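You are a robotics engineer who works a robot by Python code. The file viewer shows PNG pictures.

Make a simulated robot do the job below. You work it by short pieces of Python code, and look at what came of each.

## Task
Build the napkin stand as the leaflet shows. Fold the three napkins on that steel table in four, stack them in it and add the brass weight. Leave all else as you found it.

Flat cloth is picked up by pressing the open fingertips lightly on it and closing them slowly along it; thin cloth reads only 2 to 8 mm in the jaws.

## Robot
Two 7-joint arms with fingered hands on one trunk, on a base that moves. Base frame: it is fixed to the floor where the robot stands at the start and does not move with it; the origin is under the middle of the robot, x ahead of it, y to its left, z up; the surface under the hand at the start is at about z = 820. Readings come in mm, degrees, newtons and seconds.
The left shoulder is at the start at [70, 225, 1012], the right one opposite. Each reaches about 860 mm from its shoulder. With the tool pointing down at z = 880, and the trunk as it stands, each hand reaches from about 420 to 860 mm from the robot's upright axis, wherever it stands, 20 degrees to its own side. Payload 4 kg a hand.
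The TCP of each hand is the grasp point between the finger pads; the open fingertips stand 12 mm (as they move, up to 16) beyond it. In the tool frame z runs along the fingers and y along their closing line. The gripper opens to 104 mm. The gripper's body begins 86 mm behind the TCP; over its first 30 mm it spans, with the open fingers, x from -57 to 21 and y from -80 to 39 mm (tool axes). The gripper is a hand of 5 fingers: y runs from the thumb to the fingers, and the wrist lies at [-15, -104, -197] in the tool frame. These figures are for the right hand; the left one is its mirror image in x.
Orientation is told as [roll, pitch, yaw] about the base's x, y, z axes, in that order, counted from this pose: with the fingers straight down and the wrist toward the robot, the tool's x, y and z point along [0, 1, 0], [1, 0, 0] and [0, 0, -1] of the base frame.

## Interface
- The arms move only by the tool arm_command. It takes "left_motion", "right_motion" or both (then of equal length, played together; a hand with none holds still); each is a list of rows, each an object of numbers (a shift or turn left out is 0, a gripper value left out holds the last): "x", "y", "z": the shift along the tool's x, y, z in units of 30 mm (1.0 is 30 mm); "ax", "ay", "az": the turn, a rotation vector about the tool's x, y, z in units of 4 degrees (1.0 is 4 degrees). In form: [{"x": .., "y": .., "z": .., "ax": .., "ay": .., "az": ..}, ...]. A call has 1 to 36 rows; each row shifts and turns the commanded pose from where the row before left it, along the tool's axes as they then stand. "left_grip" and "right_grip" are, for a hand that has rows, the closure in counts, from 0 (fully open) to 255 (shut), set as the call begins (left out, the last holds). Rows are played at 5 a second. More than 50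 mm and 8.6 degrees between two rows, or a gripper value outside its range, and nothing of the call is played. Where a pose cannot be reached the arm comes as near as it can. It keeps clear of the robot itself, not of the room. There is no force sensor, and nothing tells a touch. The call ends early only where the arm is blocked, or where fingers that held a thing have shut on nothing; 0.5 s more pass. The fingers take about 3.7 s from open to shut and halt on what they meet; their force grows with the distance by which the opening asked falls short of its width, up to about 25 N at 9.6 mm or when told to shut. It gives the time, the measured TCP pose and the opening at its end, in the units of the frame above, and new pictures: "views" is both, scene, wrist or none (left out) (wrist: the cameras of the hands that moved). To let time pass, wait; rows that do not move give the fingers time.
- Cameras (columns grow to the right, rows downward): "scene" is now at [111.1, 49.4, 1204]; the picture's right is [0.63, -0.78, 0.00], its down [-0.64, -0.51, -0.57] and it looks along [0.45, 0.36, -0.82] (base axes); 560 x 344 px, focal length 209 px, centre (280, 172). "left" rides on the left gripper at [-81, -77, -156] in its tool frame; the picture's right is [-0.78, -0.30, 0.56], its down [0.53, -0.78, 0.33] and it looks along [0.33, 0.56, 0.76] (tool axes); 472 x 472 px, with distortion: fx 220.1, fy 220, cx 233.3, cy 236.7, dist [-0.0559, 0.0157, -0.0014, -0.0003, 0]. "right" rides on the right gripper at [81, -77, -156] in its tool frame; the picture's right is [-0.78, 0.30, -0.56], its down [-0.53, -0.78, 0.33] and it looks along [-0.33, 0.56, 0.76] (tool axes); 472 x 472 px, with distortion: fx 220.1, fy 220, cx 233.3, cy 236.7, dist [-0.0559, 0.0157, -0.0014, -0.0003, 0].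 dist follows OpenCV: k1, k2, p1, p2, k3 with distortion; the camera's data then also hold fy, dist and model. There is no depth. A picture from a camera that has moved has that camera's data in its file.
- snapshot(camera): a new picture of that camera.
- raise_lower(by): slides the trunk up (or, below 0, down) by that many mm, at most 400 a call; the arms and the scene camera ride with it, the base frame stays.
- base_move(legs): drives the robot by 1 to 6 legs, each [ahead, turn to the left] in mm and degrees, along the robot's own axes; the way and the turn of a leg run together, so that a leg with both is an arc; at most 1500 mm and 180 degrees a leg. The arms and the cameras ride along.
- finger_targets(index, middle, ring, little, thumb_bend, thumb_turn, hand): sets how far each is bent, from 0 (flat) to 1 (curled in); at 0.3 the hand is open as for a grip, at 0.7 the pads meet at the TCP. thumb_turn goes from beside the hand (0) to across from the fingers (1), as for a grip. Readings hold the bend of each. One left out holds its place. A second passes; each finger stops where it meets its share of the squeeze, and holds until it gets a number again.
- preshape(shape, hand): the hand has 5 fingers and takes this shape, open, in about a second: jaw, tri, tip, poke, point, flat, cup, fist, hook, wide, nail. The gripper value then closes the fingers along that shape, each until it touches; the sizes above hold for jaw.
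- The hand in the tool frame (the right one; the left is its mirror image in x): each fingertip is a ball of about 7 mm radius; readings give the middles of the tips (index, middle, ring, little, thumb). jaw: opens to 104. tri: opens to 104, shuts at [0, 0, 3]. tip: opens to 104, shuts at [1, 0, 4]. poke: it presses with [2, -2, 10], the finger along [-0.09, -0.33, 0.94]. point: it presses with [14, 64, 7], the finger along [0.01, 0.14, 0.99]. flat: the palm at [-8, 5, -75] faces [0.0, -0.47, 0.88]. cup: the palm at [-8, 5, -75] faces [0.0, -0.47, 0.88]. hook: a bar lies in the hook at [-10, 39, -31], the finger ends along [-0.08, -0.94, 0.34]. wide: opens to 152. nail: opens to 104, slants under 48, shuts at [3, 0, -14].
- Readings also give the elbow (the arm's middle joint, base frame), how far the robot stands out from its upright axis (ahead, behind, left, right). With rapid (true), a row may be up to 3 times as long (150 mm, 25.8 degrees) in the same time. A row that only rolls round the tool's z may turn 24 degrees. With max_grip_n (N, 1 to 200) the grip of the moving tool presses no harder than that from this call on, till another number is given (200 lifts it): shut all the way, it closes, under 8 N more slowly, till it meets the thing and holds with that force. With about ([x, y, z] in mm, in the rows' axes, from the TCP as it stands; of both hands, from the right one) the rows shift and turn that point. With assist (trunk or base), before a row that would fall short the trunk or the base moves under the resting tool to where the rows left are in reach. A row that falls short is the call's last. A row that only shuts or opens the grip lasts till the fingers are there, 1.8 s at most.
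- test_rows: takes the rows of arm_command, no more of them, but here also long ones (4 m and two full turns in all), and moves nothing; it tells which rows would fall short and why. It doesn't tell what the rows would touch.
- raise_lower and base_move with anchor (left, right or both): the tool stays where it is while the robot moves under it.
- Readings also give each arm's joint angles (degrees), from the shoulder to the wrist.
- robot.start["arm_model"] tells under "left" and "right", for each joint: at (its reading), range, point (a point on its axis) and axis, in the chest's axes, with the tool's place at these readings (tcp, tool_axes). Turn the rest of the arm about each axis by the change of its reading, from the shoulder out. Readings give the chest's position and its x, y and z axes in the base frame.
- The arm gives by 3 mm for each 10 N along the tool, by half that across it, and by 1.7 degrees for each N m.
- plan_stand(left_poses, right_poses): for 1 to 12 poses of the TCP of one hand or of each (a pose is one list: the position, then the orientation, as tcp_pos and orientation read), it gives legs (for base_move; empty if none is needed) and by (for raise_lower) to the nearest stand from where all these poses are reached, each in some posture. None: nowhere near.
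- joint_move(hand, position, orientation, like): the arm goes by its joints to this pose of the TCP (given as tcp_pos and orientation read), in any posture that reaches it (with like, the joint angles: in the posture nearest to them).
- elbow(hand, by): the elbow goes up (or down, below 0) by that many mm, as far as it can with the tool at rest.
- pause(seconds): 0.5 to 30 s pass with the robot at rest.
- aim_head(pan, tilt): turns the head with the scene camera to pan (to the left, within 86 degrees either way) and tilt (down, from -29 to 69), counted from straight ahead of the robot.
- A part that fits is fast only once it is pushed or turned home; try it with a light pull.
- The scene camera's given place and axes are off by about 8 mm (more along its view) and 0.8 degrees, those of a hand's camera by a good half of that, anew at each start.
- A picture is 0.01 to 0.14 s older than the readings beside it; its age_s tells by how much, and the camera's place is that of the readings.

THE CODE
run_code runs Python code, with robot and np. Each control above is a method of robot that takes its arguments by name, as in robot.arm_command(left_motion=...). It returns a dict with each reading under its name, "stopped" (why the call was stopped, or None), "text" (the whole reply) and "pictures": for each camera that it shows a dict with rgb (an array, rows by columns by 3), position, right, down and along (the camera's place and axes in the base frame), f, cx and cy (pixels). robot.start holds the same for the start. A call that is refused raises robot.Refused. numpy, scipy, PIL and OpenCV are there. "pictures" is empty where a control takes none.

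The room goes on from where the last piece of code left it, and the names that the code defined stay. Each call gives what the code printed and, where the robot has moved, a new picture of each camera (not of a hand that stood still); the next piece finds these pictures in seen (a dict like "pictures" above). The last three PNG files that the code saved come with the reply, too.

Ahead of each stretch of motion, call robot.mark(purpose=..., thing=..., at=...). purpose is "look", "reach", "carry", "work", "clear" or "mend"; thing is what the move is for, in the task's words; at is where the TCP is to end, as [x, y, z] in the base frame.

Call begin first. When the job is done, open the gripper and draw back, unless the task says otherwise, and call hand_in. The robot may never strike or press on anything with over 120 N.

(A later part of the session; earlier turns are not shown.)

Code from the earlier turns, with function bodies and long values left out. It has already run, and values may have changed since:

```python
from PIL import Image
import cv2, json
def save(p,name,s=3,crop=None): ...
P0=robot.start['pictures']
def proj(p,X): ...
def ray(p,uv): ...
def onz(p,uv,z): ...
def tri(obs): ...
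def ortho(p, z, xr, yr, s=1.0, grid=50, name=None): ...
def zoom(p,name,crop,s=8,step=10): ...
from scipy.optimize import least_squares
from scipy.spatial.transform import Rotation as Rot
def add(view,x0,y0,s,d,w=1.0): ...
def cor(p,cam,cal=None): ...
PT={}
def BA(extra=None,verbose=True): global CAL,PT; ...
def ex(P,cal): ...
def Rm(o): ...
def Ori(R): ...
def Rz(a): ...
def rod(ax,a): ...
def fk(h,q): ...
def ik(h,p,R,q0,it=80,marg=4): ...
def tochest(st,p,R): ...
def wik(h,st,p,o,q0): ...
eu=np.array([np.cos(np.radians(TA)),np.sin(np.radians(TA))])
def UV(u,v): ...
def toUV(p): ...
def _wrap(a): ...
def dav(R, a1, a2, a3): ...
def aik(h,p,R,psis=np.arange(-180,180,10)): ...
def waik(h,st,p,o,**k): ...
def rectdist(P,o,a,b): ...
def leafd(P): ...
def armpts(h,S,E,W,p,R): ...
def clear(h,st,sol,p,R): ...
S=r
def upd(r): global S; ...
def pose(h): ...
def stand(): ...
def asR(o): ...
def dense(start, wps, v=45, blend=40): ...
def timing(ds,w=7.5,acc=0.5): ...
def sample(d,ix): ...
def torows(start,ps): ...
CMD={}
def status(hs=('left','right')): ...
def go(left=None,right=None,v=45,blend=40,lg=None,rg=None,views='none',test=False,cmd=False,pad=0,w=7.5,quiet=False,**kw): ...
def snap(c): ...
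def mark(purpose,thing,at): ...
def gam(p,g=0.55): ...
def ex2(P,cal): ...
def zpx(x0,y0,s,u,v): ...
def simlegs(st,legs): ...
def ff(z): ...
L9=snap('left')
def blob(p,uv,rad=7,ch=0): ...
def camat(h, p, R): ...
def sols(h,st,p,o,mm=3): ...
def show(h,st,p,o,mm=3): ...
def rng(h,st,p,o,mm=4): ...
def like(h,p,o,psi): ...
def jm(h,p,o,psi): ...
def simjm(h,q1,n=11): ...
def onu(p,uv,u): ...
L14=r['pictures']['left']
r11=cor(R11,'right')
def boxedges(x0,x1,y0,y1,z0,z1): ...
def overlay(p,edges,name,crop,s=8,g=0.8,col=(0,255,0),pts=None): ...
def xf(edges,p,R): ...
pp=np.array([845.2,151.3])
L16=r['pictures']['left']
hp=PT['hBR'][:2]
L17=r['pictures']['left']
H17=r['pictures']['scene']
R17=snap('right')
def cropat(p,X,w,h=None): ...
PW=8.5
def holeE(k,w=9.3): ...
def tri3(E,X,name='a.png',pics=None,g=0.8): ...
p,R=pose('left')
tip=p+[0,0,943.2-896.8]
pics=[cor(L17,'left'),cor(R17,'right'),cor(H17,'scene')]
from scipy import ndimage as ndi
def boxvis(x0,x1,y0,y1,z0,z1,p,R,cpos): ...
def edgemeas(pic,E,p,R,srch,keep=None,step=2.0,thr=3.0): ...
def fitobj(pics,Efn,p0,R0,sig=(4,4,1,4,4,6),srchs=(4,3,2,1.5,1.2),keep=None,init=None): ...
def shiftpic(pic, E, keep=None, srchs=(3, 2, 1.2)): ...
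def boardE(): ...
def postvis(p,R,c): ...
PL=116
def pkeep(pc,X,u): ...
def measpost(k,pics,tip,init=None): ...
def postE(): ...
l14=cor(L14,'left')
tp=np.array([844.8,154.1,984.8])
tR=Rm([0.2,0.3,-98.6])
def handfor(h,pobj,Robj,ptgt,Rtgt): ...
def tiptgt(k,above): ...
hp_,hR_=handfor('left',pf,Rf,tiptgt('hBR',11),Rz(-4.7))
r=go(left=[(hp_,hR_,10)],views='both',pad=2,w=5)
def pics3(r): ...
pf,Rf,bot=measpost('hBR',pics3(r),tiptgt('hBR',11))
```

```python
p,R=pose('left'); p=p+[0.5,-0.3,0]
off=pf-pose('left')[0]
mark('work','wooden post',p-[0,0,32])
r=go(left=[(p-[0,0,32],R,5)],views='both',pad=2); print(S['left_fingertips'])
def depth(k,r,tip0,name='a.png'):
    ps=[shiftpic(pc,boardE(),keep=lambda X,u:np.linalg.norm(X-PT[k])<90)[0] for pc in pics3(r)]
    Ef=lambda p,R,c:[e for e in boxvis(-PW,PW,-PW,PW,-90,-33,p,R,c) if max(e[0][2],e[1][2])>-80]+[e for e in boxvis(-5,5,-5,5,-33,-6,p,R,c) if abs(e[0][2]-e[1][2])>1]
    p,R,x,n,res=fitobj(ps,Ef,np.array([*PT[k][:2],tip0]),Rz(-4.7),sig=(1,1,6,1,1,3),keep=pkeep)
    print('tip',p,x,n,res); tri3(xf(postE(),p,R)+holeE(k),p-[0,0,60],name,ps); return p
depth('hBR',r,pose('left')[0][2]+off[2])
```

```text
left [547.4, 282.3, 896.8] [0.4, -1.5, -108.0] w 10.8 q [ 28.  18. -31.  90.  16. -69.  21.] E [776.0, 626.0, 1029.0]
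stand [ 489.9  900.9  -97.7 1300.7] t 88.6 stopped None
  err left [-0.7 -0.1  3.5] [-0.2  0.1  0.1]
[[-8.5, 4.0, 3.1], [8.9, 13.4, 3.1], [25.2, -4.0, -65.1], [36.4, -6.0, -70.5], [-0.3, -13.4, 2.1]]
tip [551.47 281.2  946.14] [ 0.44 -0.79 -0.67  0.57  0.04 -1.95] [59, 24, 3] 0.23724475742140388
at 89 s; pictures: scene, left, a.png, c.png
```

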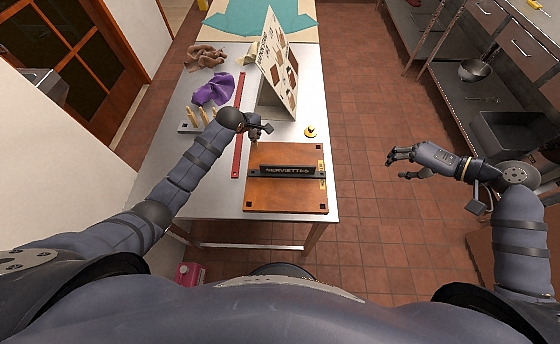

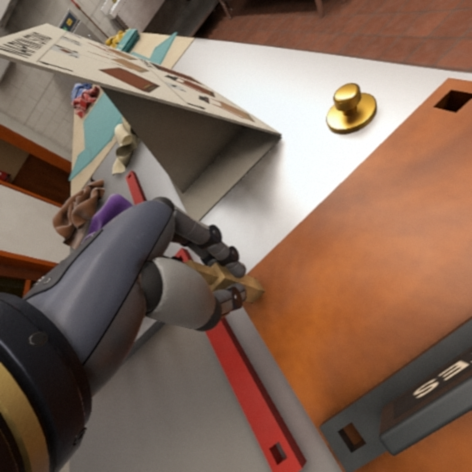

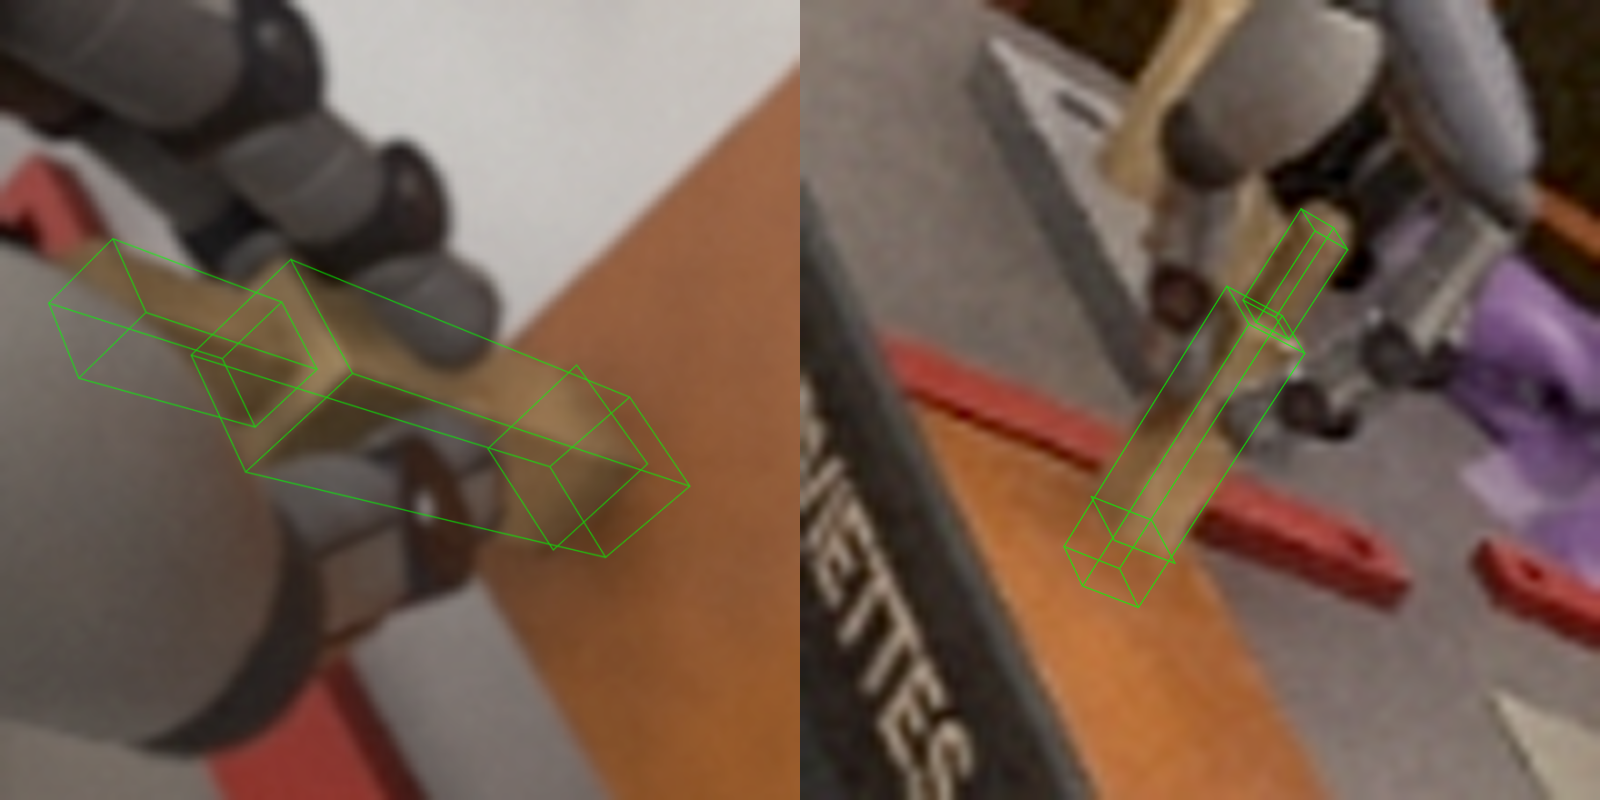

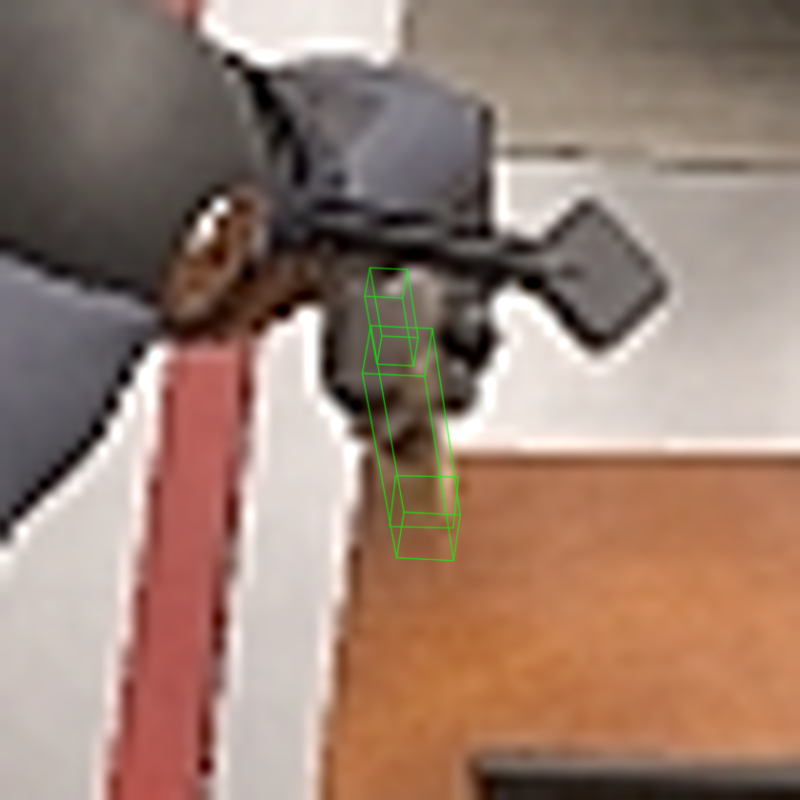

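```python
def pushz(h,dz,v=3,pad=1,**kw):
    p,R=CMD[h]; r=go(**{h:[(p+[0,0,dz],R,v)]},cmd=True,pad=pad,quiet=True,**kw)
    print('cmd z',CMD[h][0][2].round(1),'meas',S[h+'_tcp_pos'],'w',S[h+'_gripper_width'],[S[h+'_fingertips'][i] for i in (0,1,4)],r['stopped']); return r
mark('work','wooden post',CMD['left'][0]-[0,0,8])
r=pushz('left',-8,lg=255,max_grip_n=22,views='both',pad=2)
depth('hBR',r,945)
```

```text
cmd z 885.3 meas [545.8, 282.8, 894.6] w 9.2 [[-7.8, -0.2, 0.7], [6.1, 14.3, 2.7], [1.1, -11.9, 1.8]] None
tip [551.36 280.18 945.8 ] [ 0.33 -1.81  0.8   0.77 -0.5  -0.37] [48, 26, 1] 0.1798447921423201
at 90 s; pictures: scene, a.png, c.png
```

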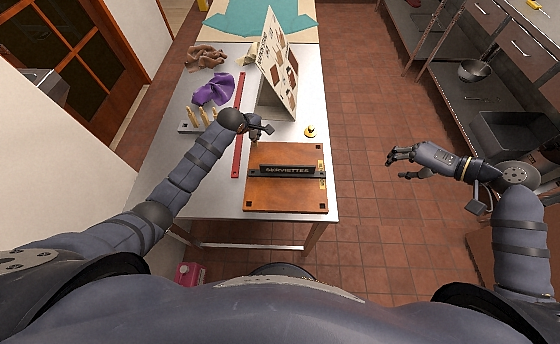

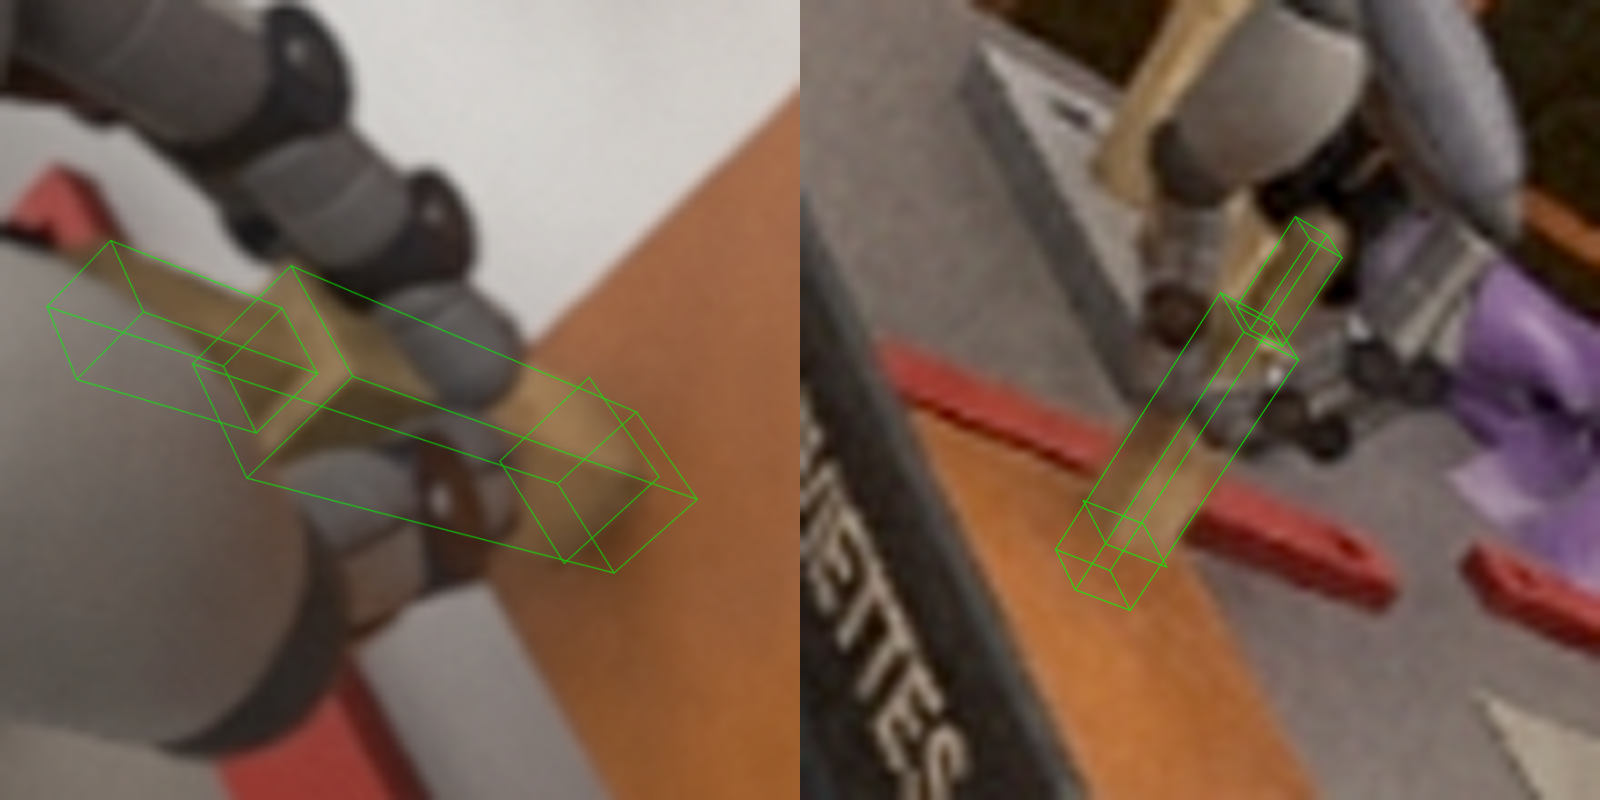

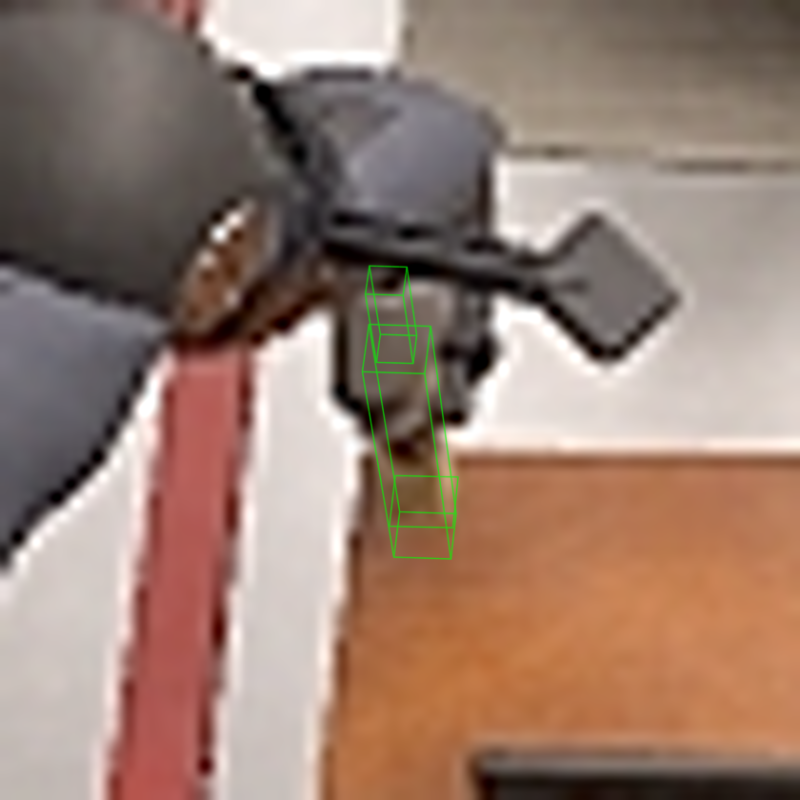

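```python
r=pushz('left',14.5,v=5,lg=255,max_grip_n=8,views='both',pad=2)
depth('hBR',r,947)
```

```text
cmd z 899.8 meas [547.6, 281.5, 899.6] w 10.8 [[-7.7, 5.5, 3.4], [7.1, 14.1, 3.3], [0.2, -14.9, 2.9]] None
tip [544.76 286.64 955.33] [-6.27  4.66  8.33 -1.78 -4.48  0.9 ] [55, 27, 1] 0.3388175162394692
at 92 s; pictures: scene, left, a.png, c.png
```

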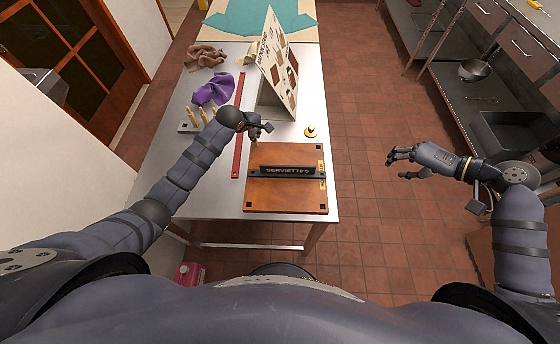

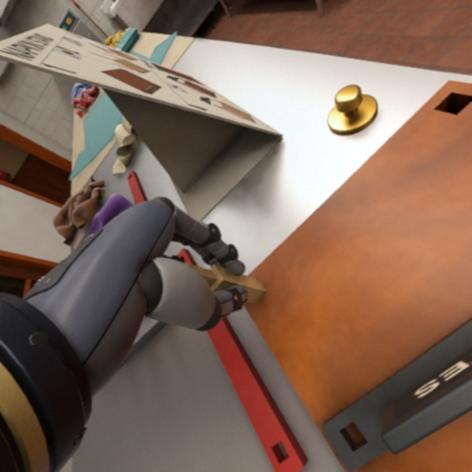

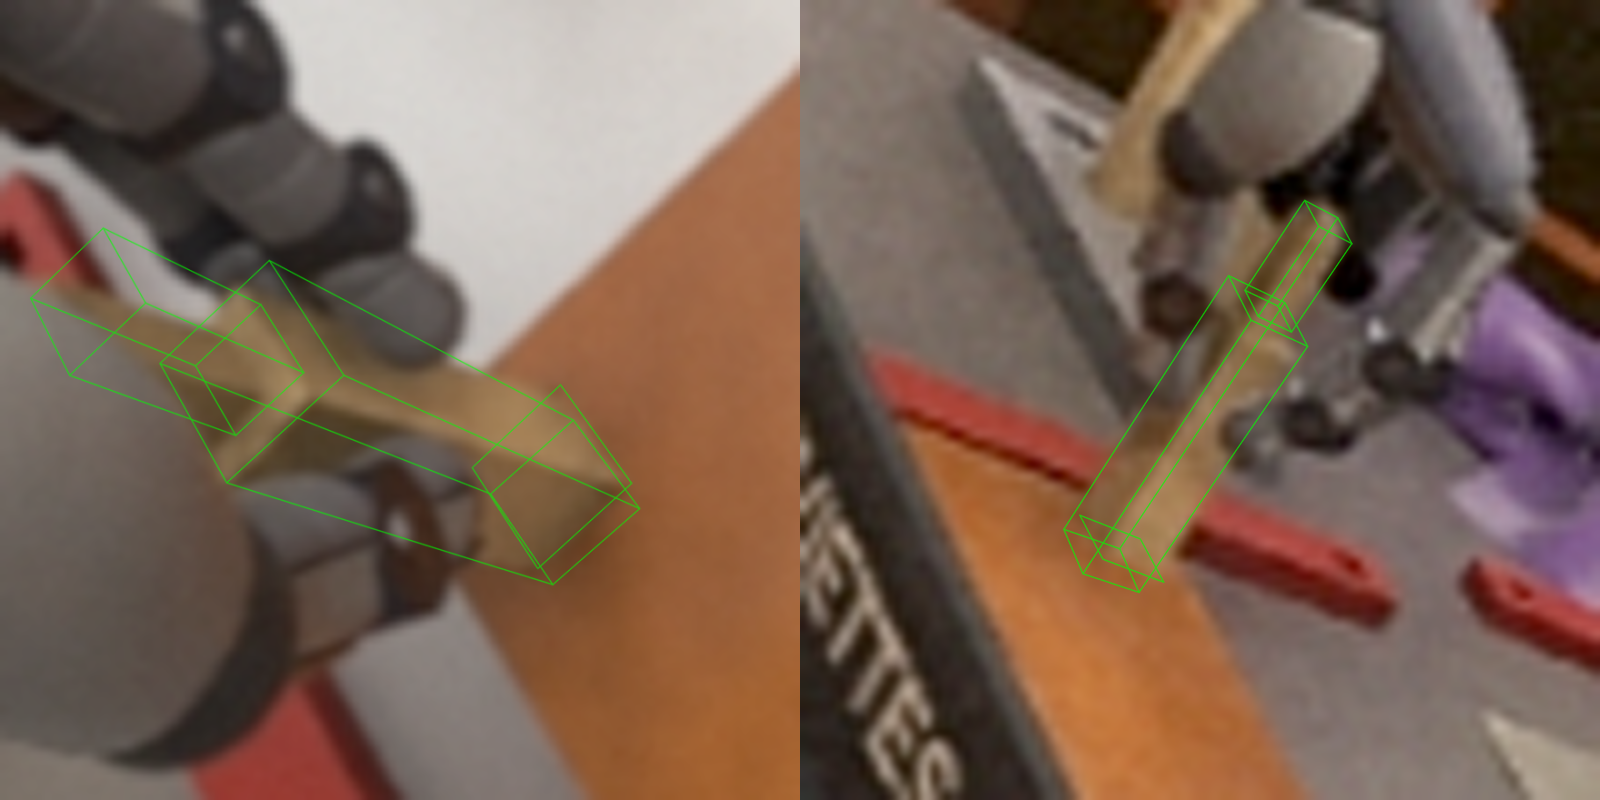

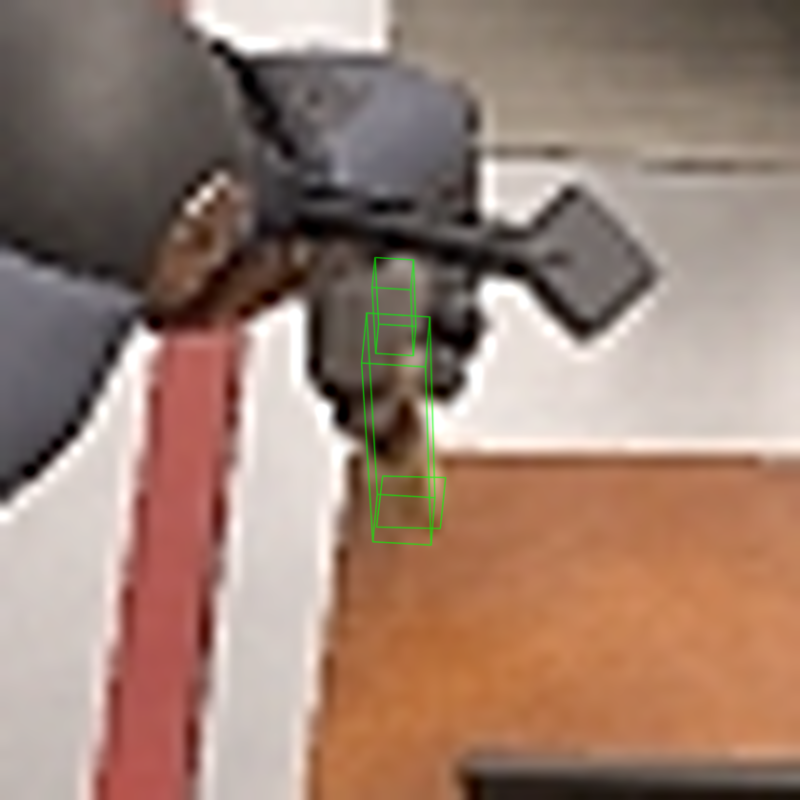

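```python
L18=r['pictures']['left']
def holeEd(c,yaw,ds,w=9.3):
    E=[]
    for d in ds: E+=xf(boxedges(-w,w,-w,w,-d,-d)[:4],np.array(c),Rz(yaw))
    return E
ims=[]
for pc,cc in ((cor(L9,'left'),PT['hBL']),(r11,PT['hFL']),(cor(L16,'left'),np.array([847,151,838.4]))):
    cr=cropat(pc,cc,36); a=overlay(pc,[],None,cr,s=15,g=0.4); b=overlay(pc,holeEd(cc,-4.7 if cc[0]<800 else -8.9,(0,20,28)),None,cr,s=15,g=0.4); ims.append(np.vstack([a,b]))
Image.fromarray(np.hstack(ims)).save('a.png')
zoom(gam(R17,0.8),'b.png',cropat(cor(R17,'right'),PT['hBR']+[0,0,20],30),30,step=100)
zoom(P0['scene'],'c.png',(445,115,560,200),14,step=100)
```

```text
at 92 s; pictures: a.png, b.png, c.png
```

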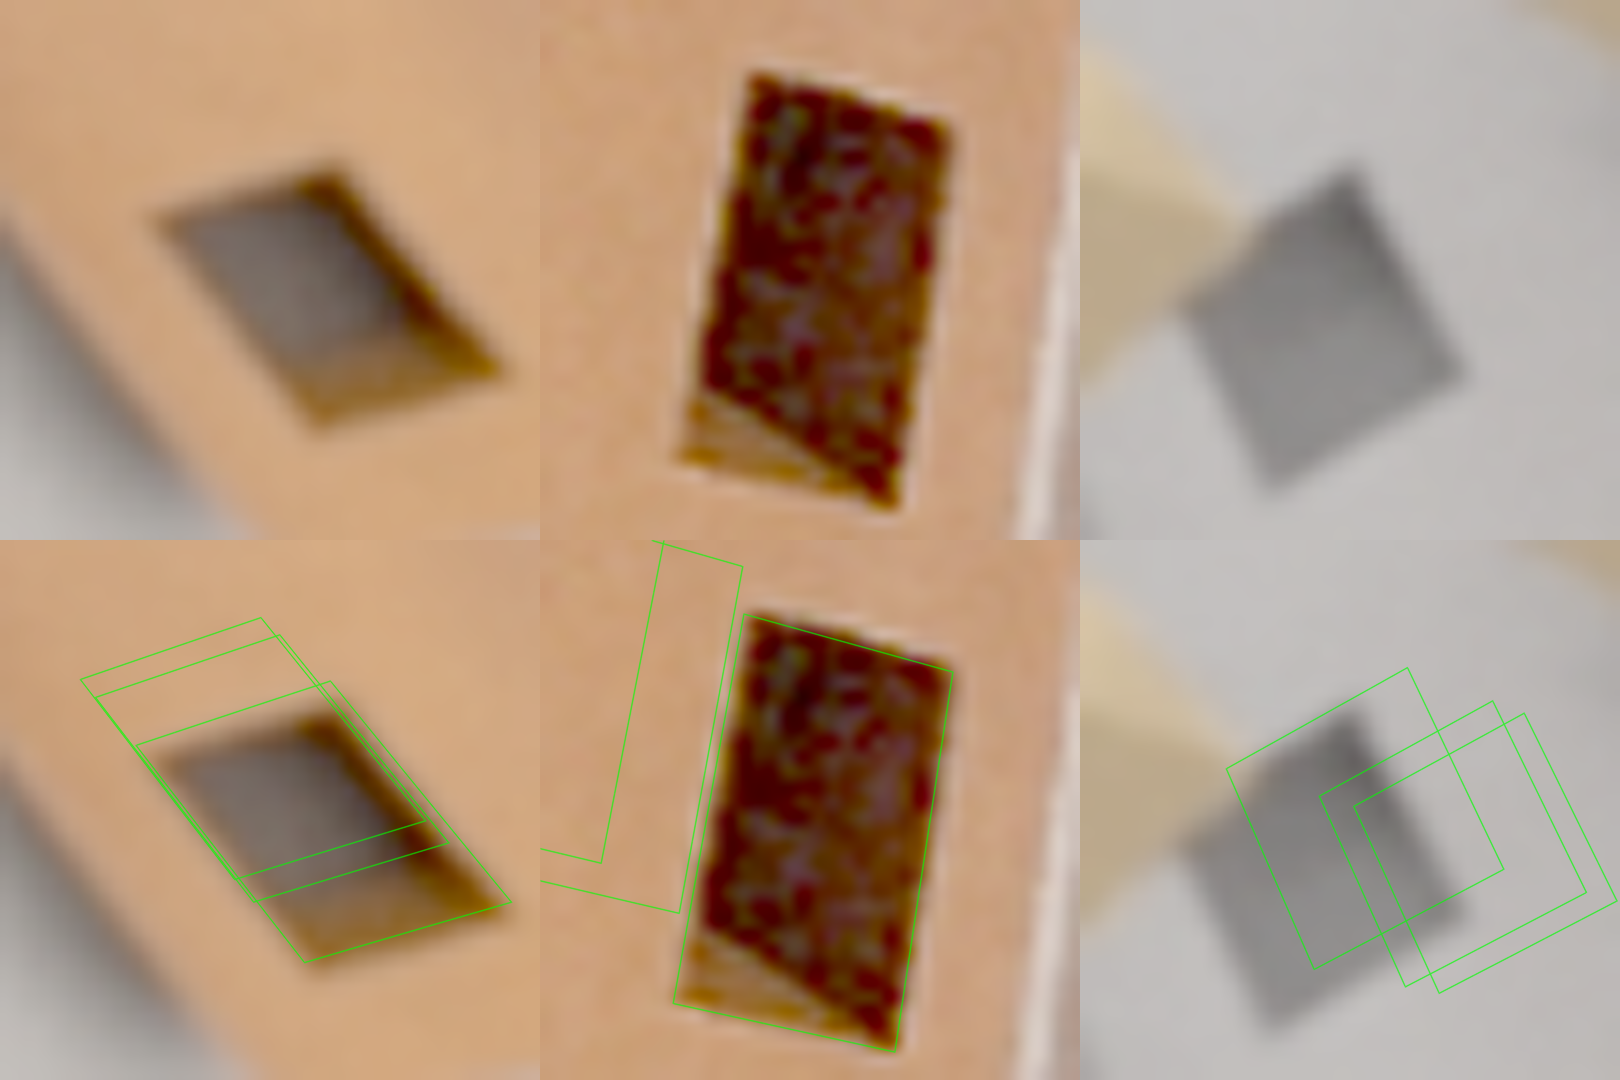

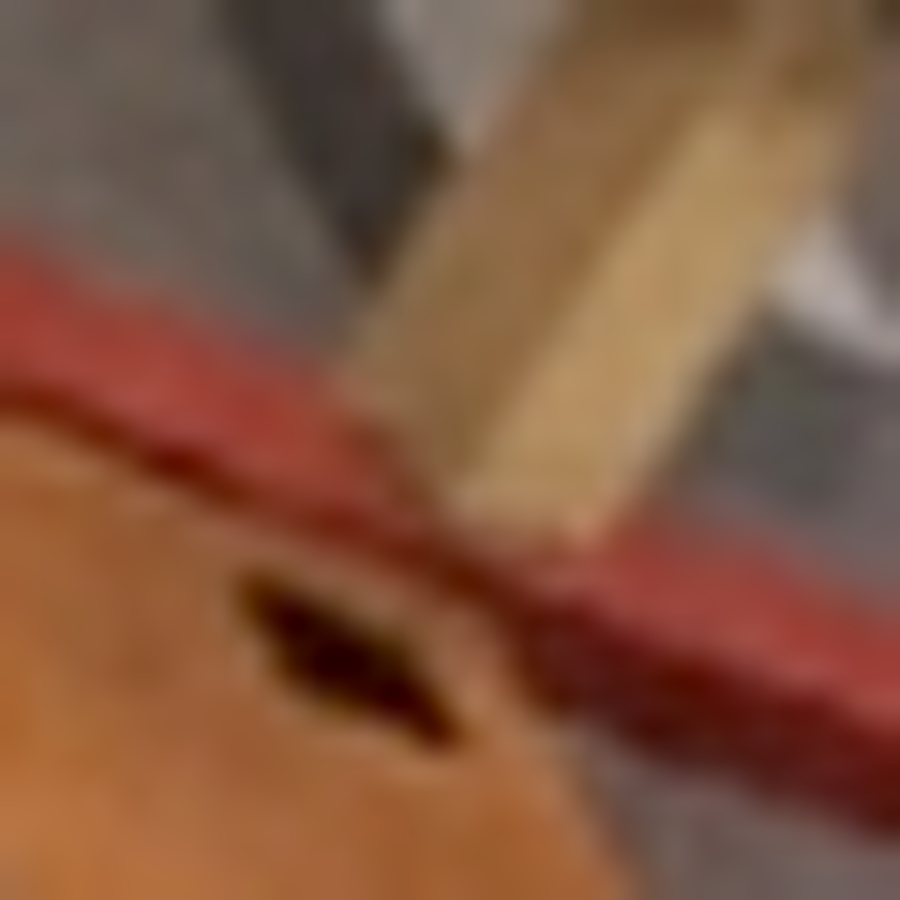

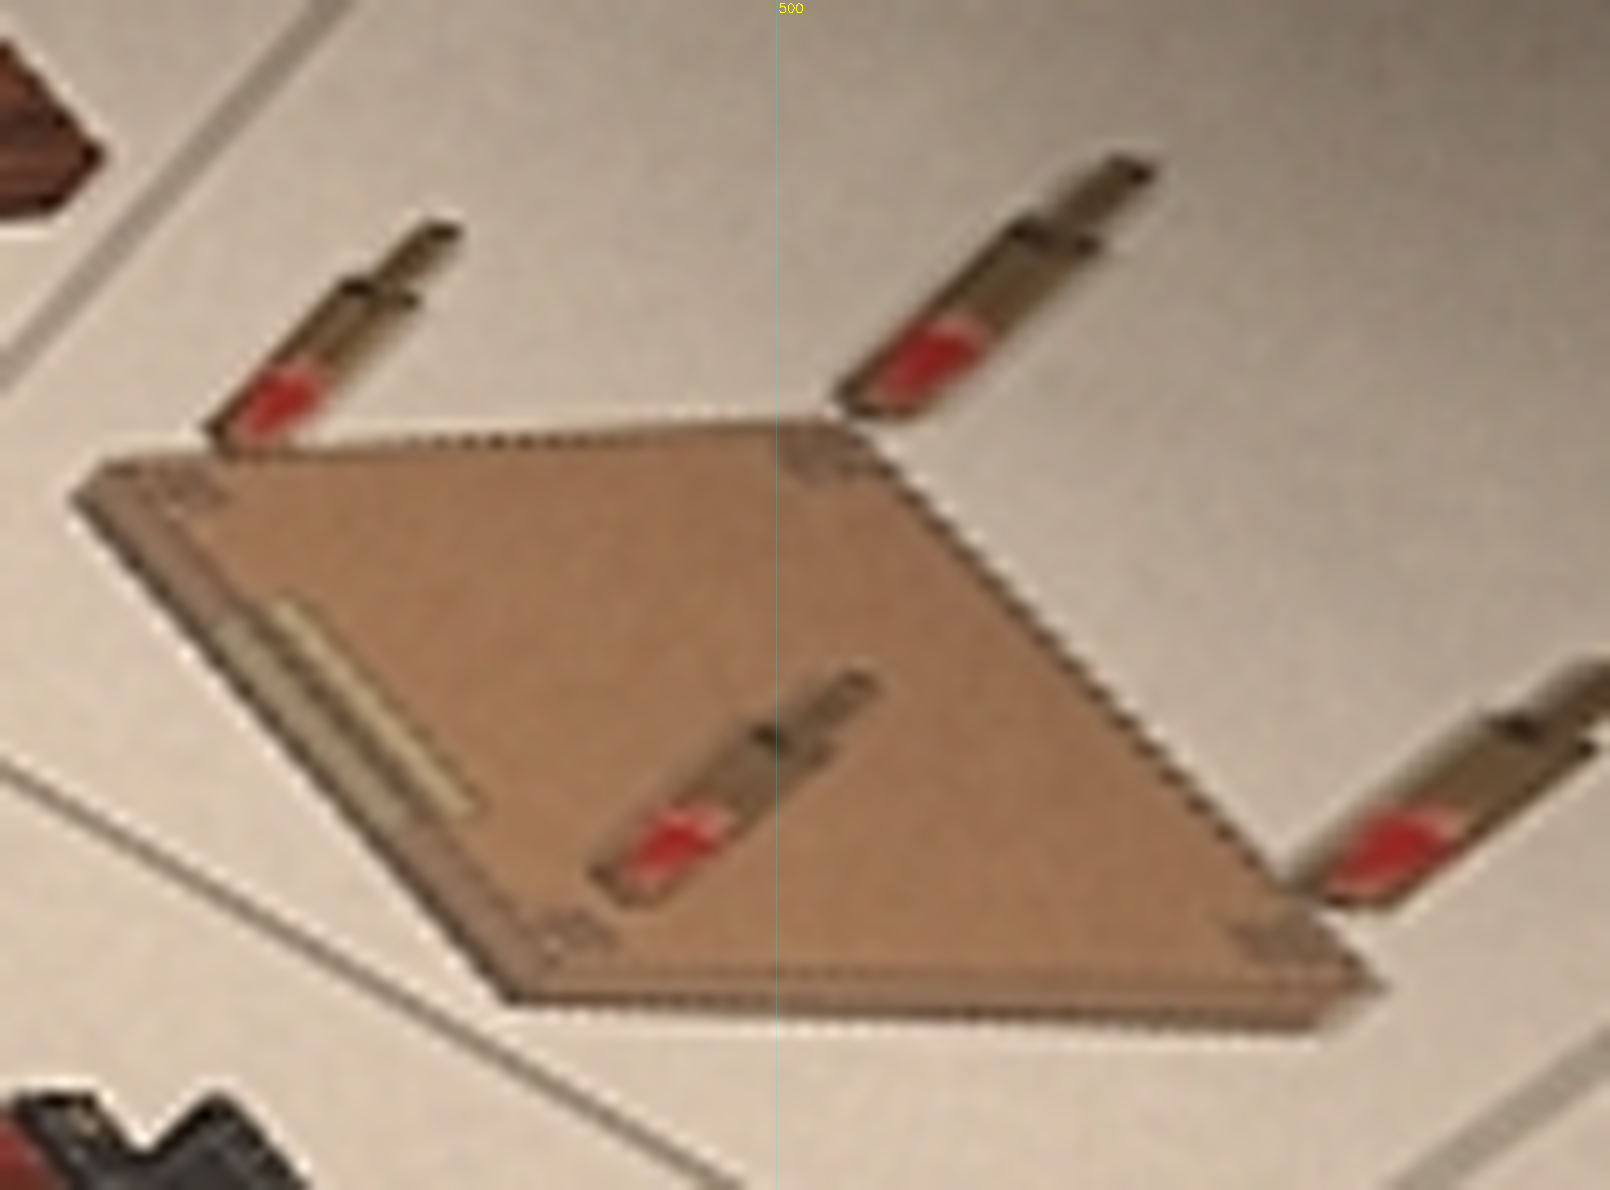

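```python
mark('work','wooden post',[547.6,282,881])
r=pushz('left',-10,v=4,lg=255,max_grip_n=200)
r=pushz('left',-12,v=3,views='both',pad=2)
L19=r['pictures']['left']; R19=snap('right')
a=zoom(gam(L18,0.8),None,(180,230,290,340),7); b=zoom(gam(L19,0.8),None,(180,230,290,340),7); Image.fromarray(np.hstack([a,b])).save('a.png')
```

```text
cmd z 889.8 meas [546.6, 282.7, 895.0] w 7.8 [[-8.3, -0.6, 0.9], [11.2, 14.6, 3.8], [-0.2, -10.2, 2.3]] None
cmd z 877.8 meas [545.3, 282.8, 891.9] w 8.9 [[-6.3, -1.9, -0.4], [11.5, 15.2, 3.0], [0.2, -9.5, 0.7]] None
at 95 s; pictures: scene, right, left, a.png
```

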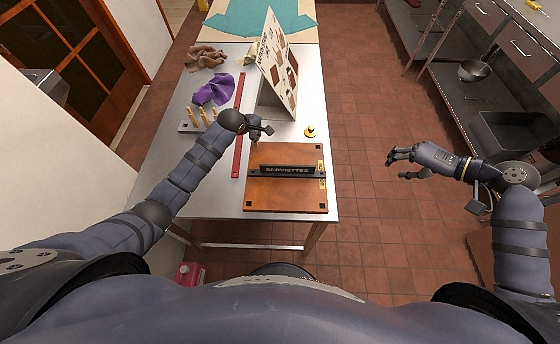

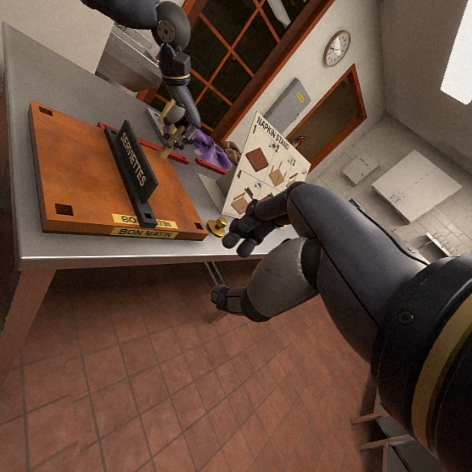

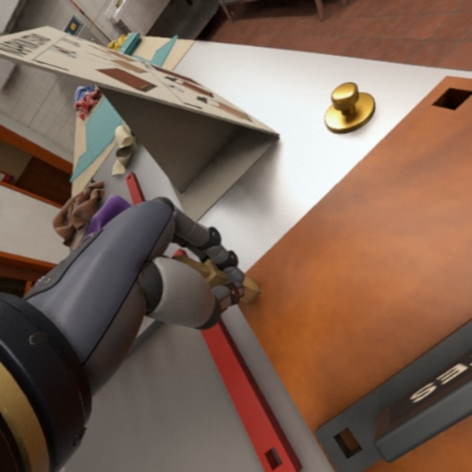

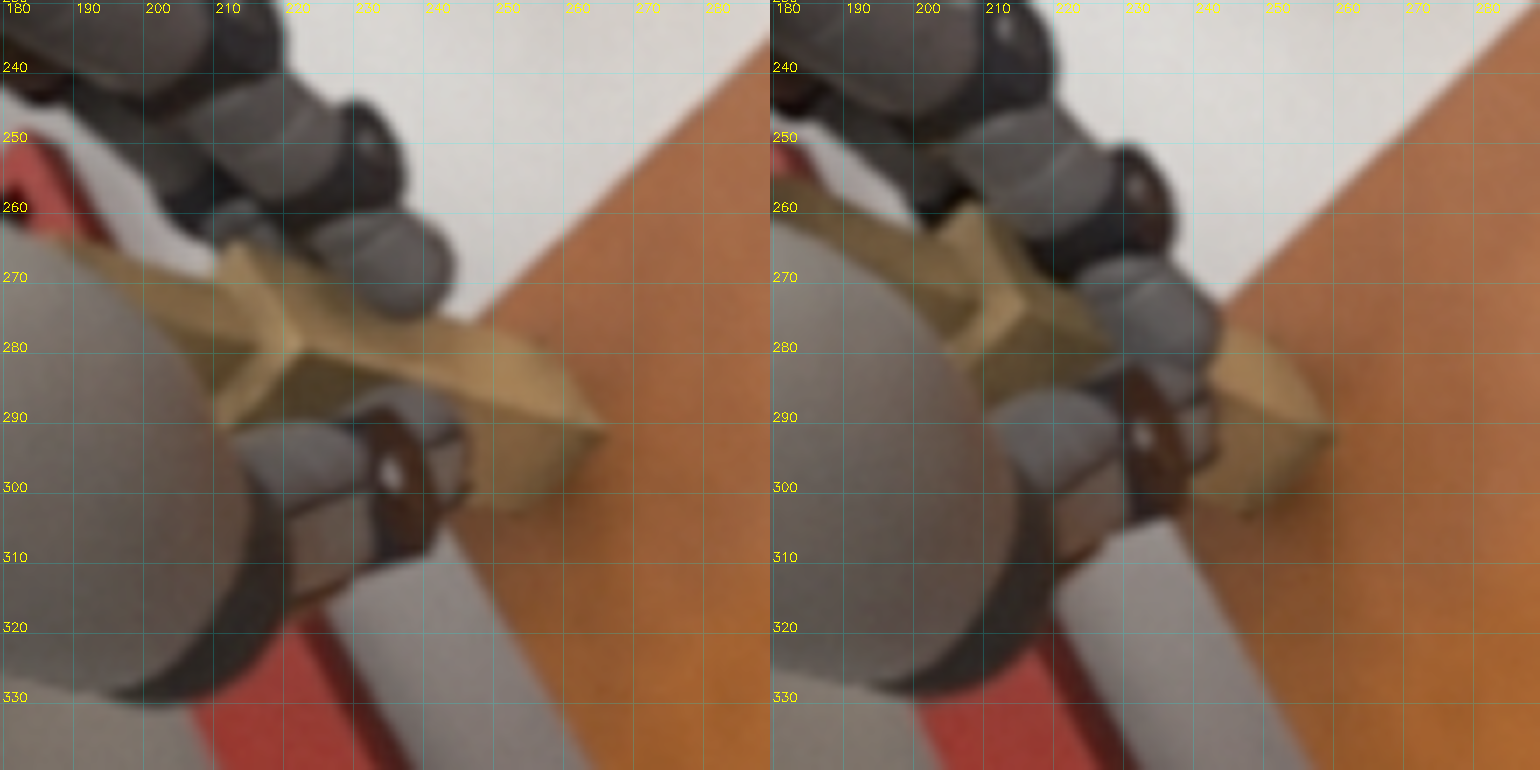

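```python
r=pushz('left',24,v=6,lg=255,max_grip_n=10,views='both',pad=2)
L20=r['pictures']['left']; R20=snap('right')
cr=cropat(cor(R20,'right'),PT['hBR']+[0,0,50],64)
Image.fromarray(np.hstack([zoom(gam(x,0.8),None,cr,12,step=5) for x in (R19,R20)])).save('a.png')
zoom(gam(L20,0.8),'b.png',(180,230,290,340),7)
```

```text
cmd z 901.8 meas [548.2, 281.9, 902.1] w 8.6 [[-6.9, 1.1, 0.1], [8.8, 17.5, 5.4], [-1.1, -10.4, 2.5]] None
at 96 s; pictures: scene, right, left, a.png, b.png
```

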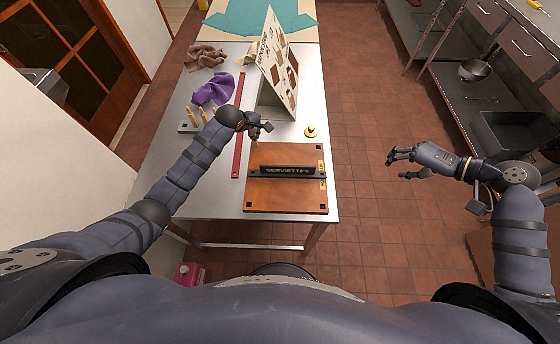

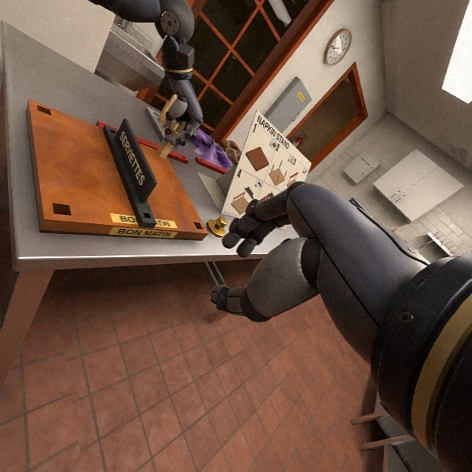

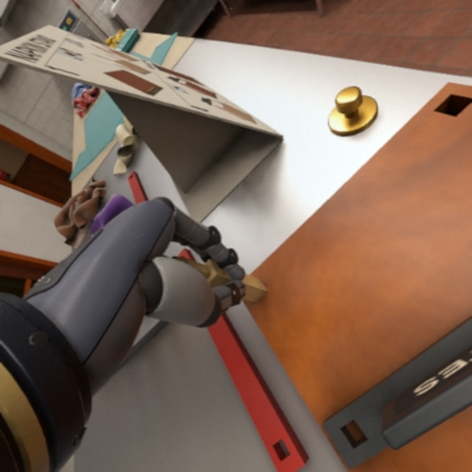

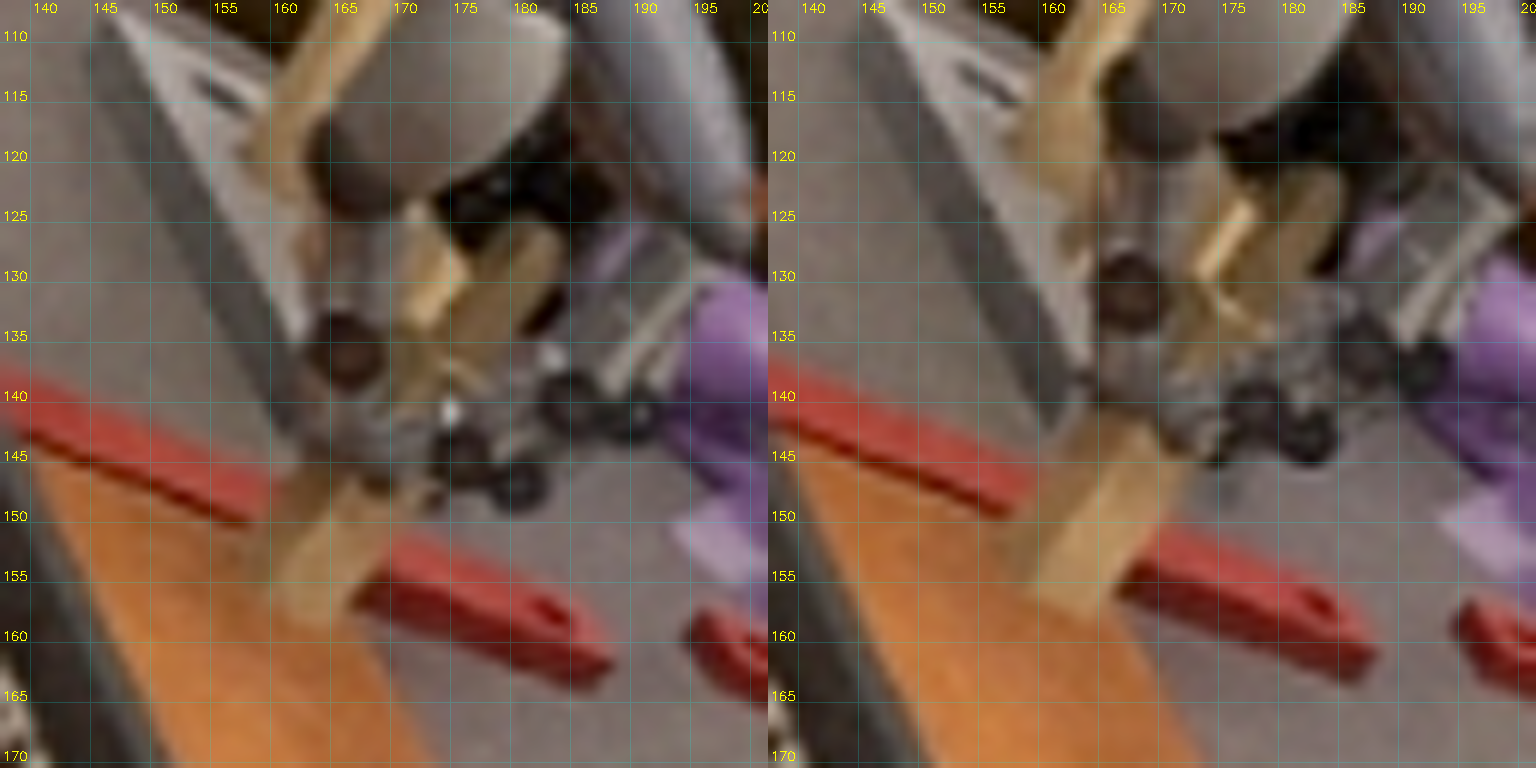

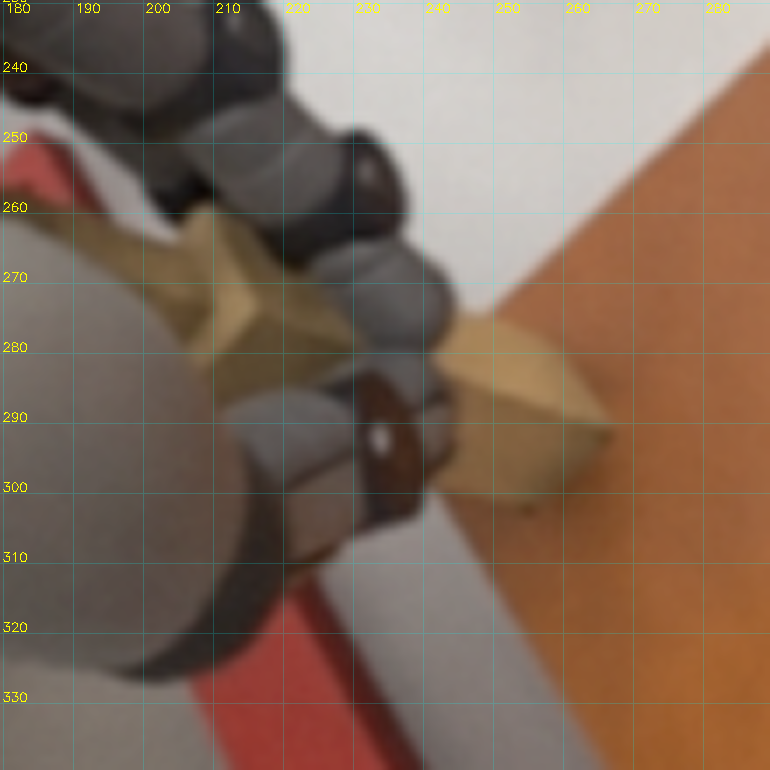

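```python
r=pushz('left',-11,v=5)
pn=np.array([798.6,158.6])
mark('clear','wooden post',[548,282,985])
r=upd(robot.arm_command(left_motion=[{'x':0}]*2,left_grip=165)); status(['left'])
p,R=pose('left')
mark('reach','wooden post',[*pn,897])
r=go(left=[([p[0],p[1],985],R,30),([*pn,985],[0,0,-98.9]),([*pn,950],None,25)],lg=160,views='both',blend=20,pad=1)
def lcam(pic):
    q=cor(pic,'left'); q['cx']-=1.0; q['cy']-=0.4; return q
def findpost(r,pn):
    pc=lcam(r['pictures']['left'])
    Ef=lambda p,R,c:boxvis(-PW,PW,-PW,PW,-107.5,-33,p,R,c)+[e for e in boxvis(-5,5,-5,5,-33,-6,p,R,c) if abs(e[0][2]-e[1][2])>1]
    def kp(pc,X,u): return pkeep(pc,X*[1,1,0],u)
    p,R,x,n,res=fitobj([pc],Ef,np.array([*pn,946.]),Rz(-8.9),sig=(3,3,0.3,0.2,0.2,2),keep=kp)
    print('post',p,x,n,res); overlay(pc,xf(boxedges(-PW,PW,-PW,PW,-107.5,-33)+boxedges(-5,5,-5,5,-33,-6),p,R),'a.png',cropat(pc,p-[0,0,40],110),7); return p
pq=findpost(r,pn)
zoom(gam(snap('right'),0.8),'b.png',cr,12,step=50)
```

```text
cmd z 890.8 meas [547.4, 282.5, 893.5] w 8.4 [[-6.9, 1.1, 0.1], [9.4, 15.7, 5.4], [-1.1, -10.4, 2.5]] None
left [547.9, 282.0, 891.1] [0.4, -1.3, -108.0] w 35.4 q [ 28.  19. -32.  89.  16. -68.  22.] E [777.0, 626.0, 1030.0]
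stand [ 490.1  900.   -97.7 1300.8] t 99.1 stopped None
left [798.8, 159.1, 950.1] [0.1, 0.3, -98.9] w 37.3 q [ 44.  32. -17.  59.  38. -63.  -5.] E [842.0, 568.0, 1111.0]
stand [ 490.2  900.   -97.7 1300.8] t 102.7 stopped None
  err left [0.2 0.5 0.1] [ 0.3 -0.1 -0. ]
post [800.58 160.61 946.06] [1.98 2.01 0.06 0.12 0.01 2.14] [87] 0.15972470922581808
at 103 s; pictures: scene, left, a.png, b.png
```

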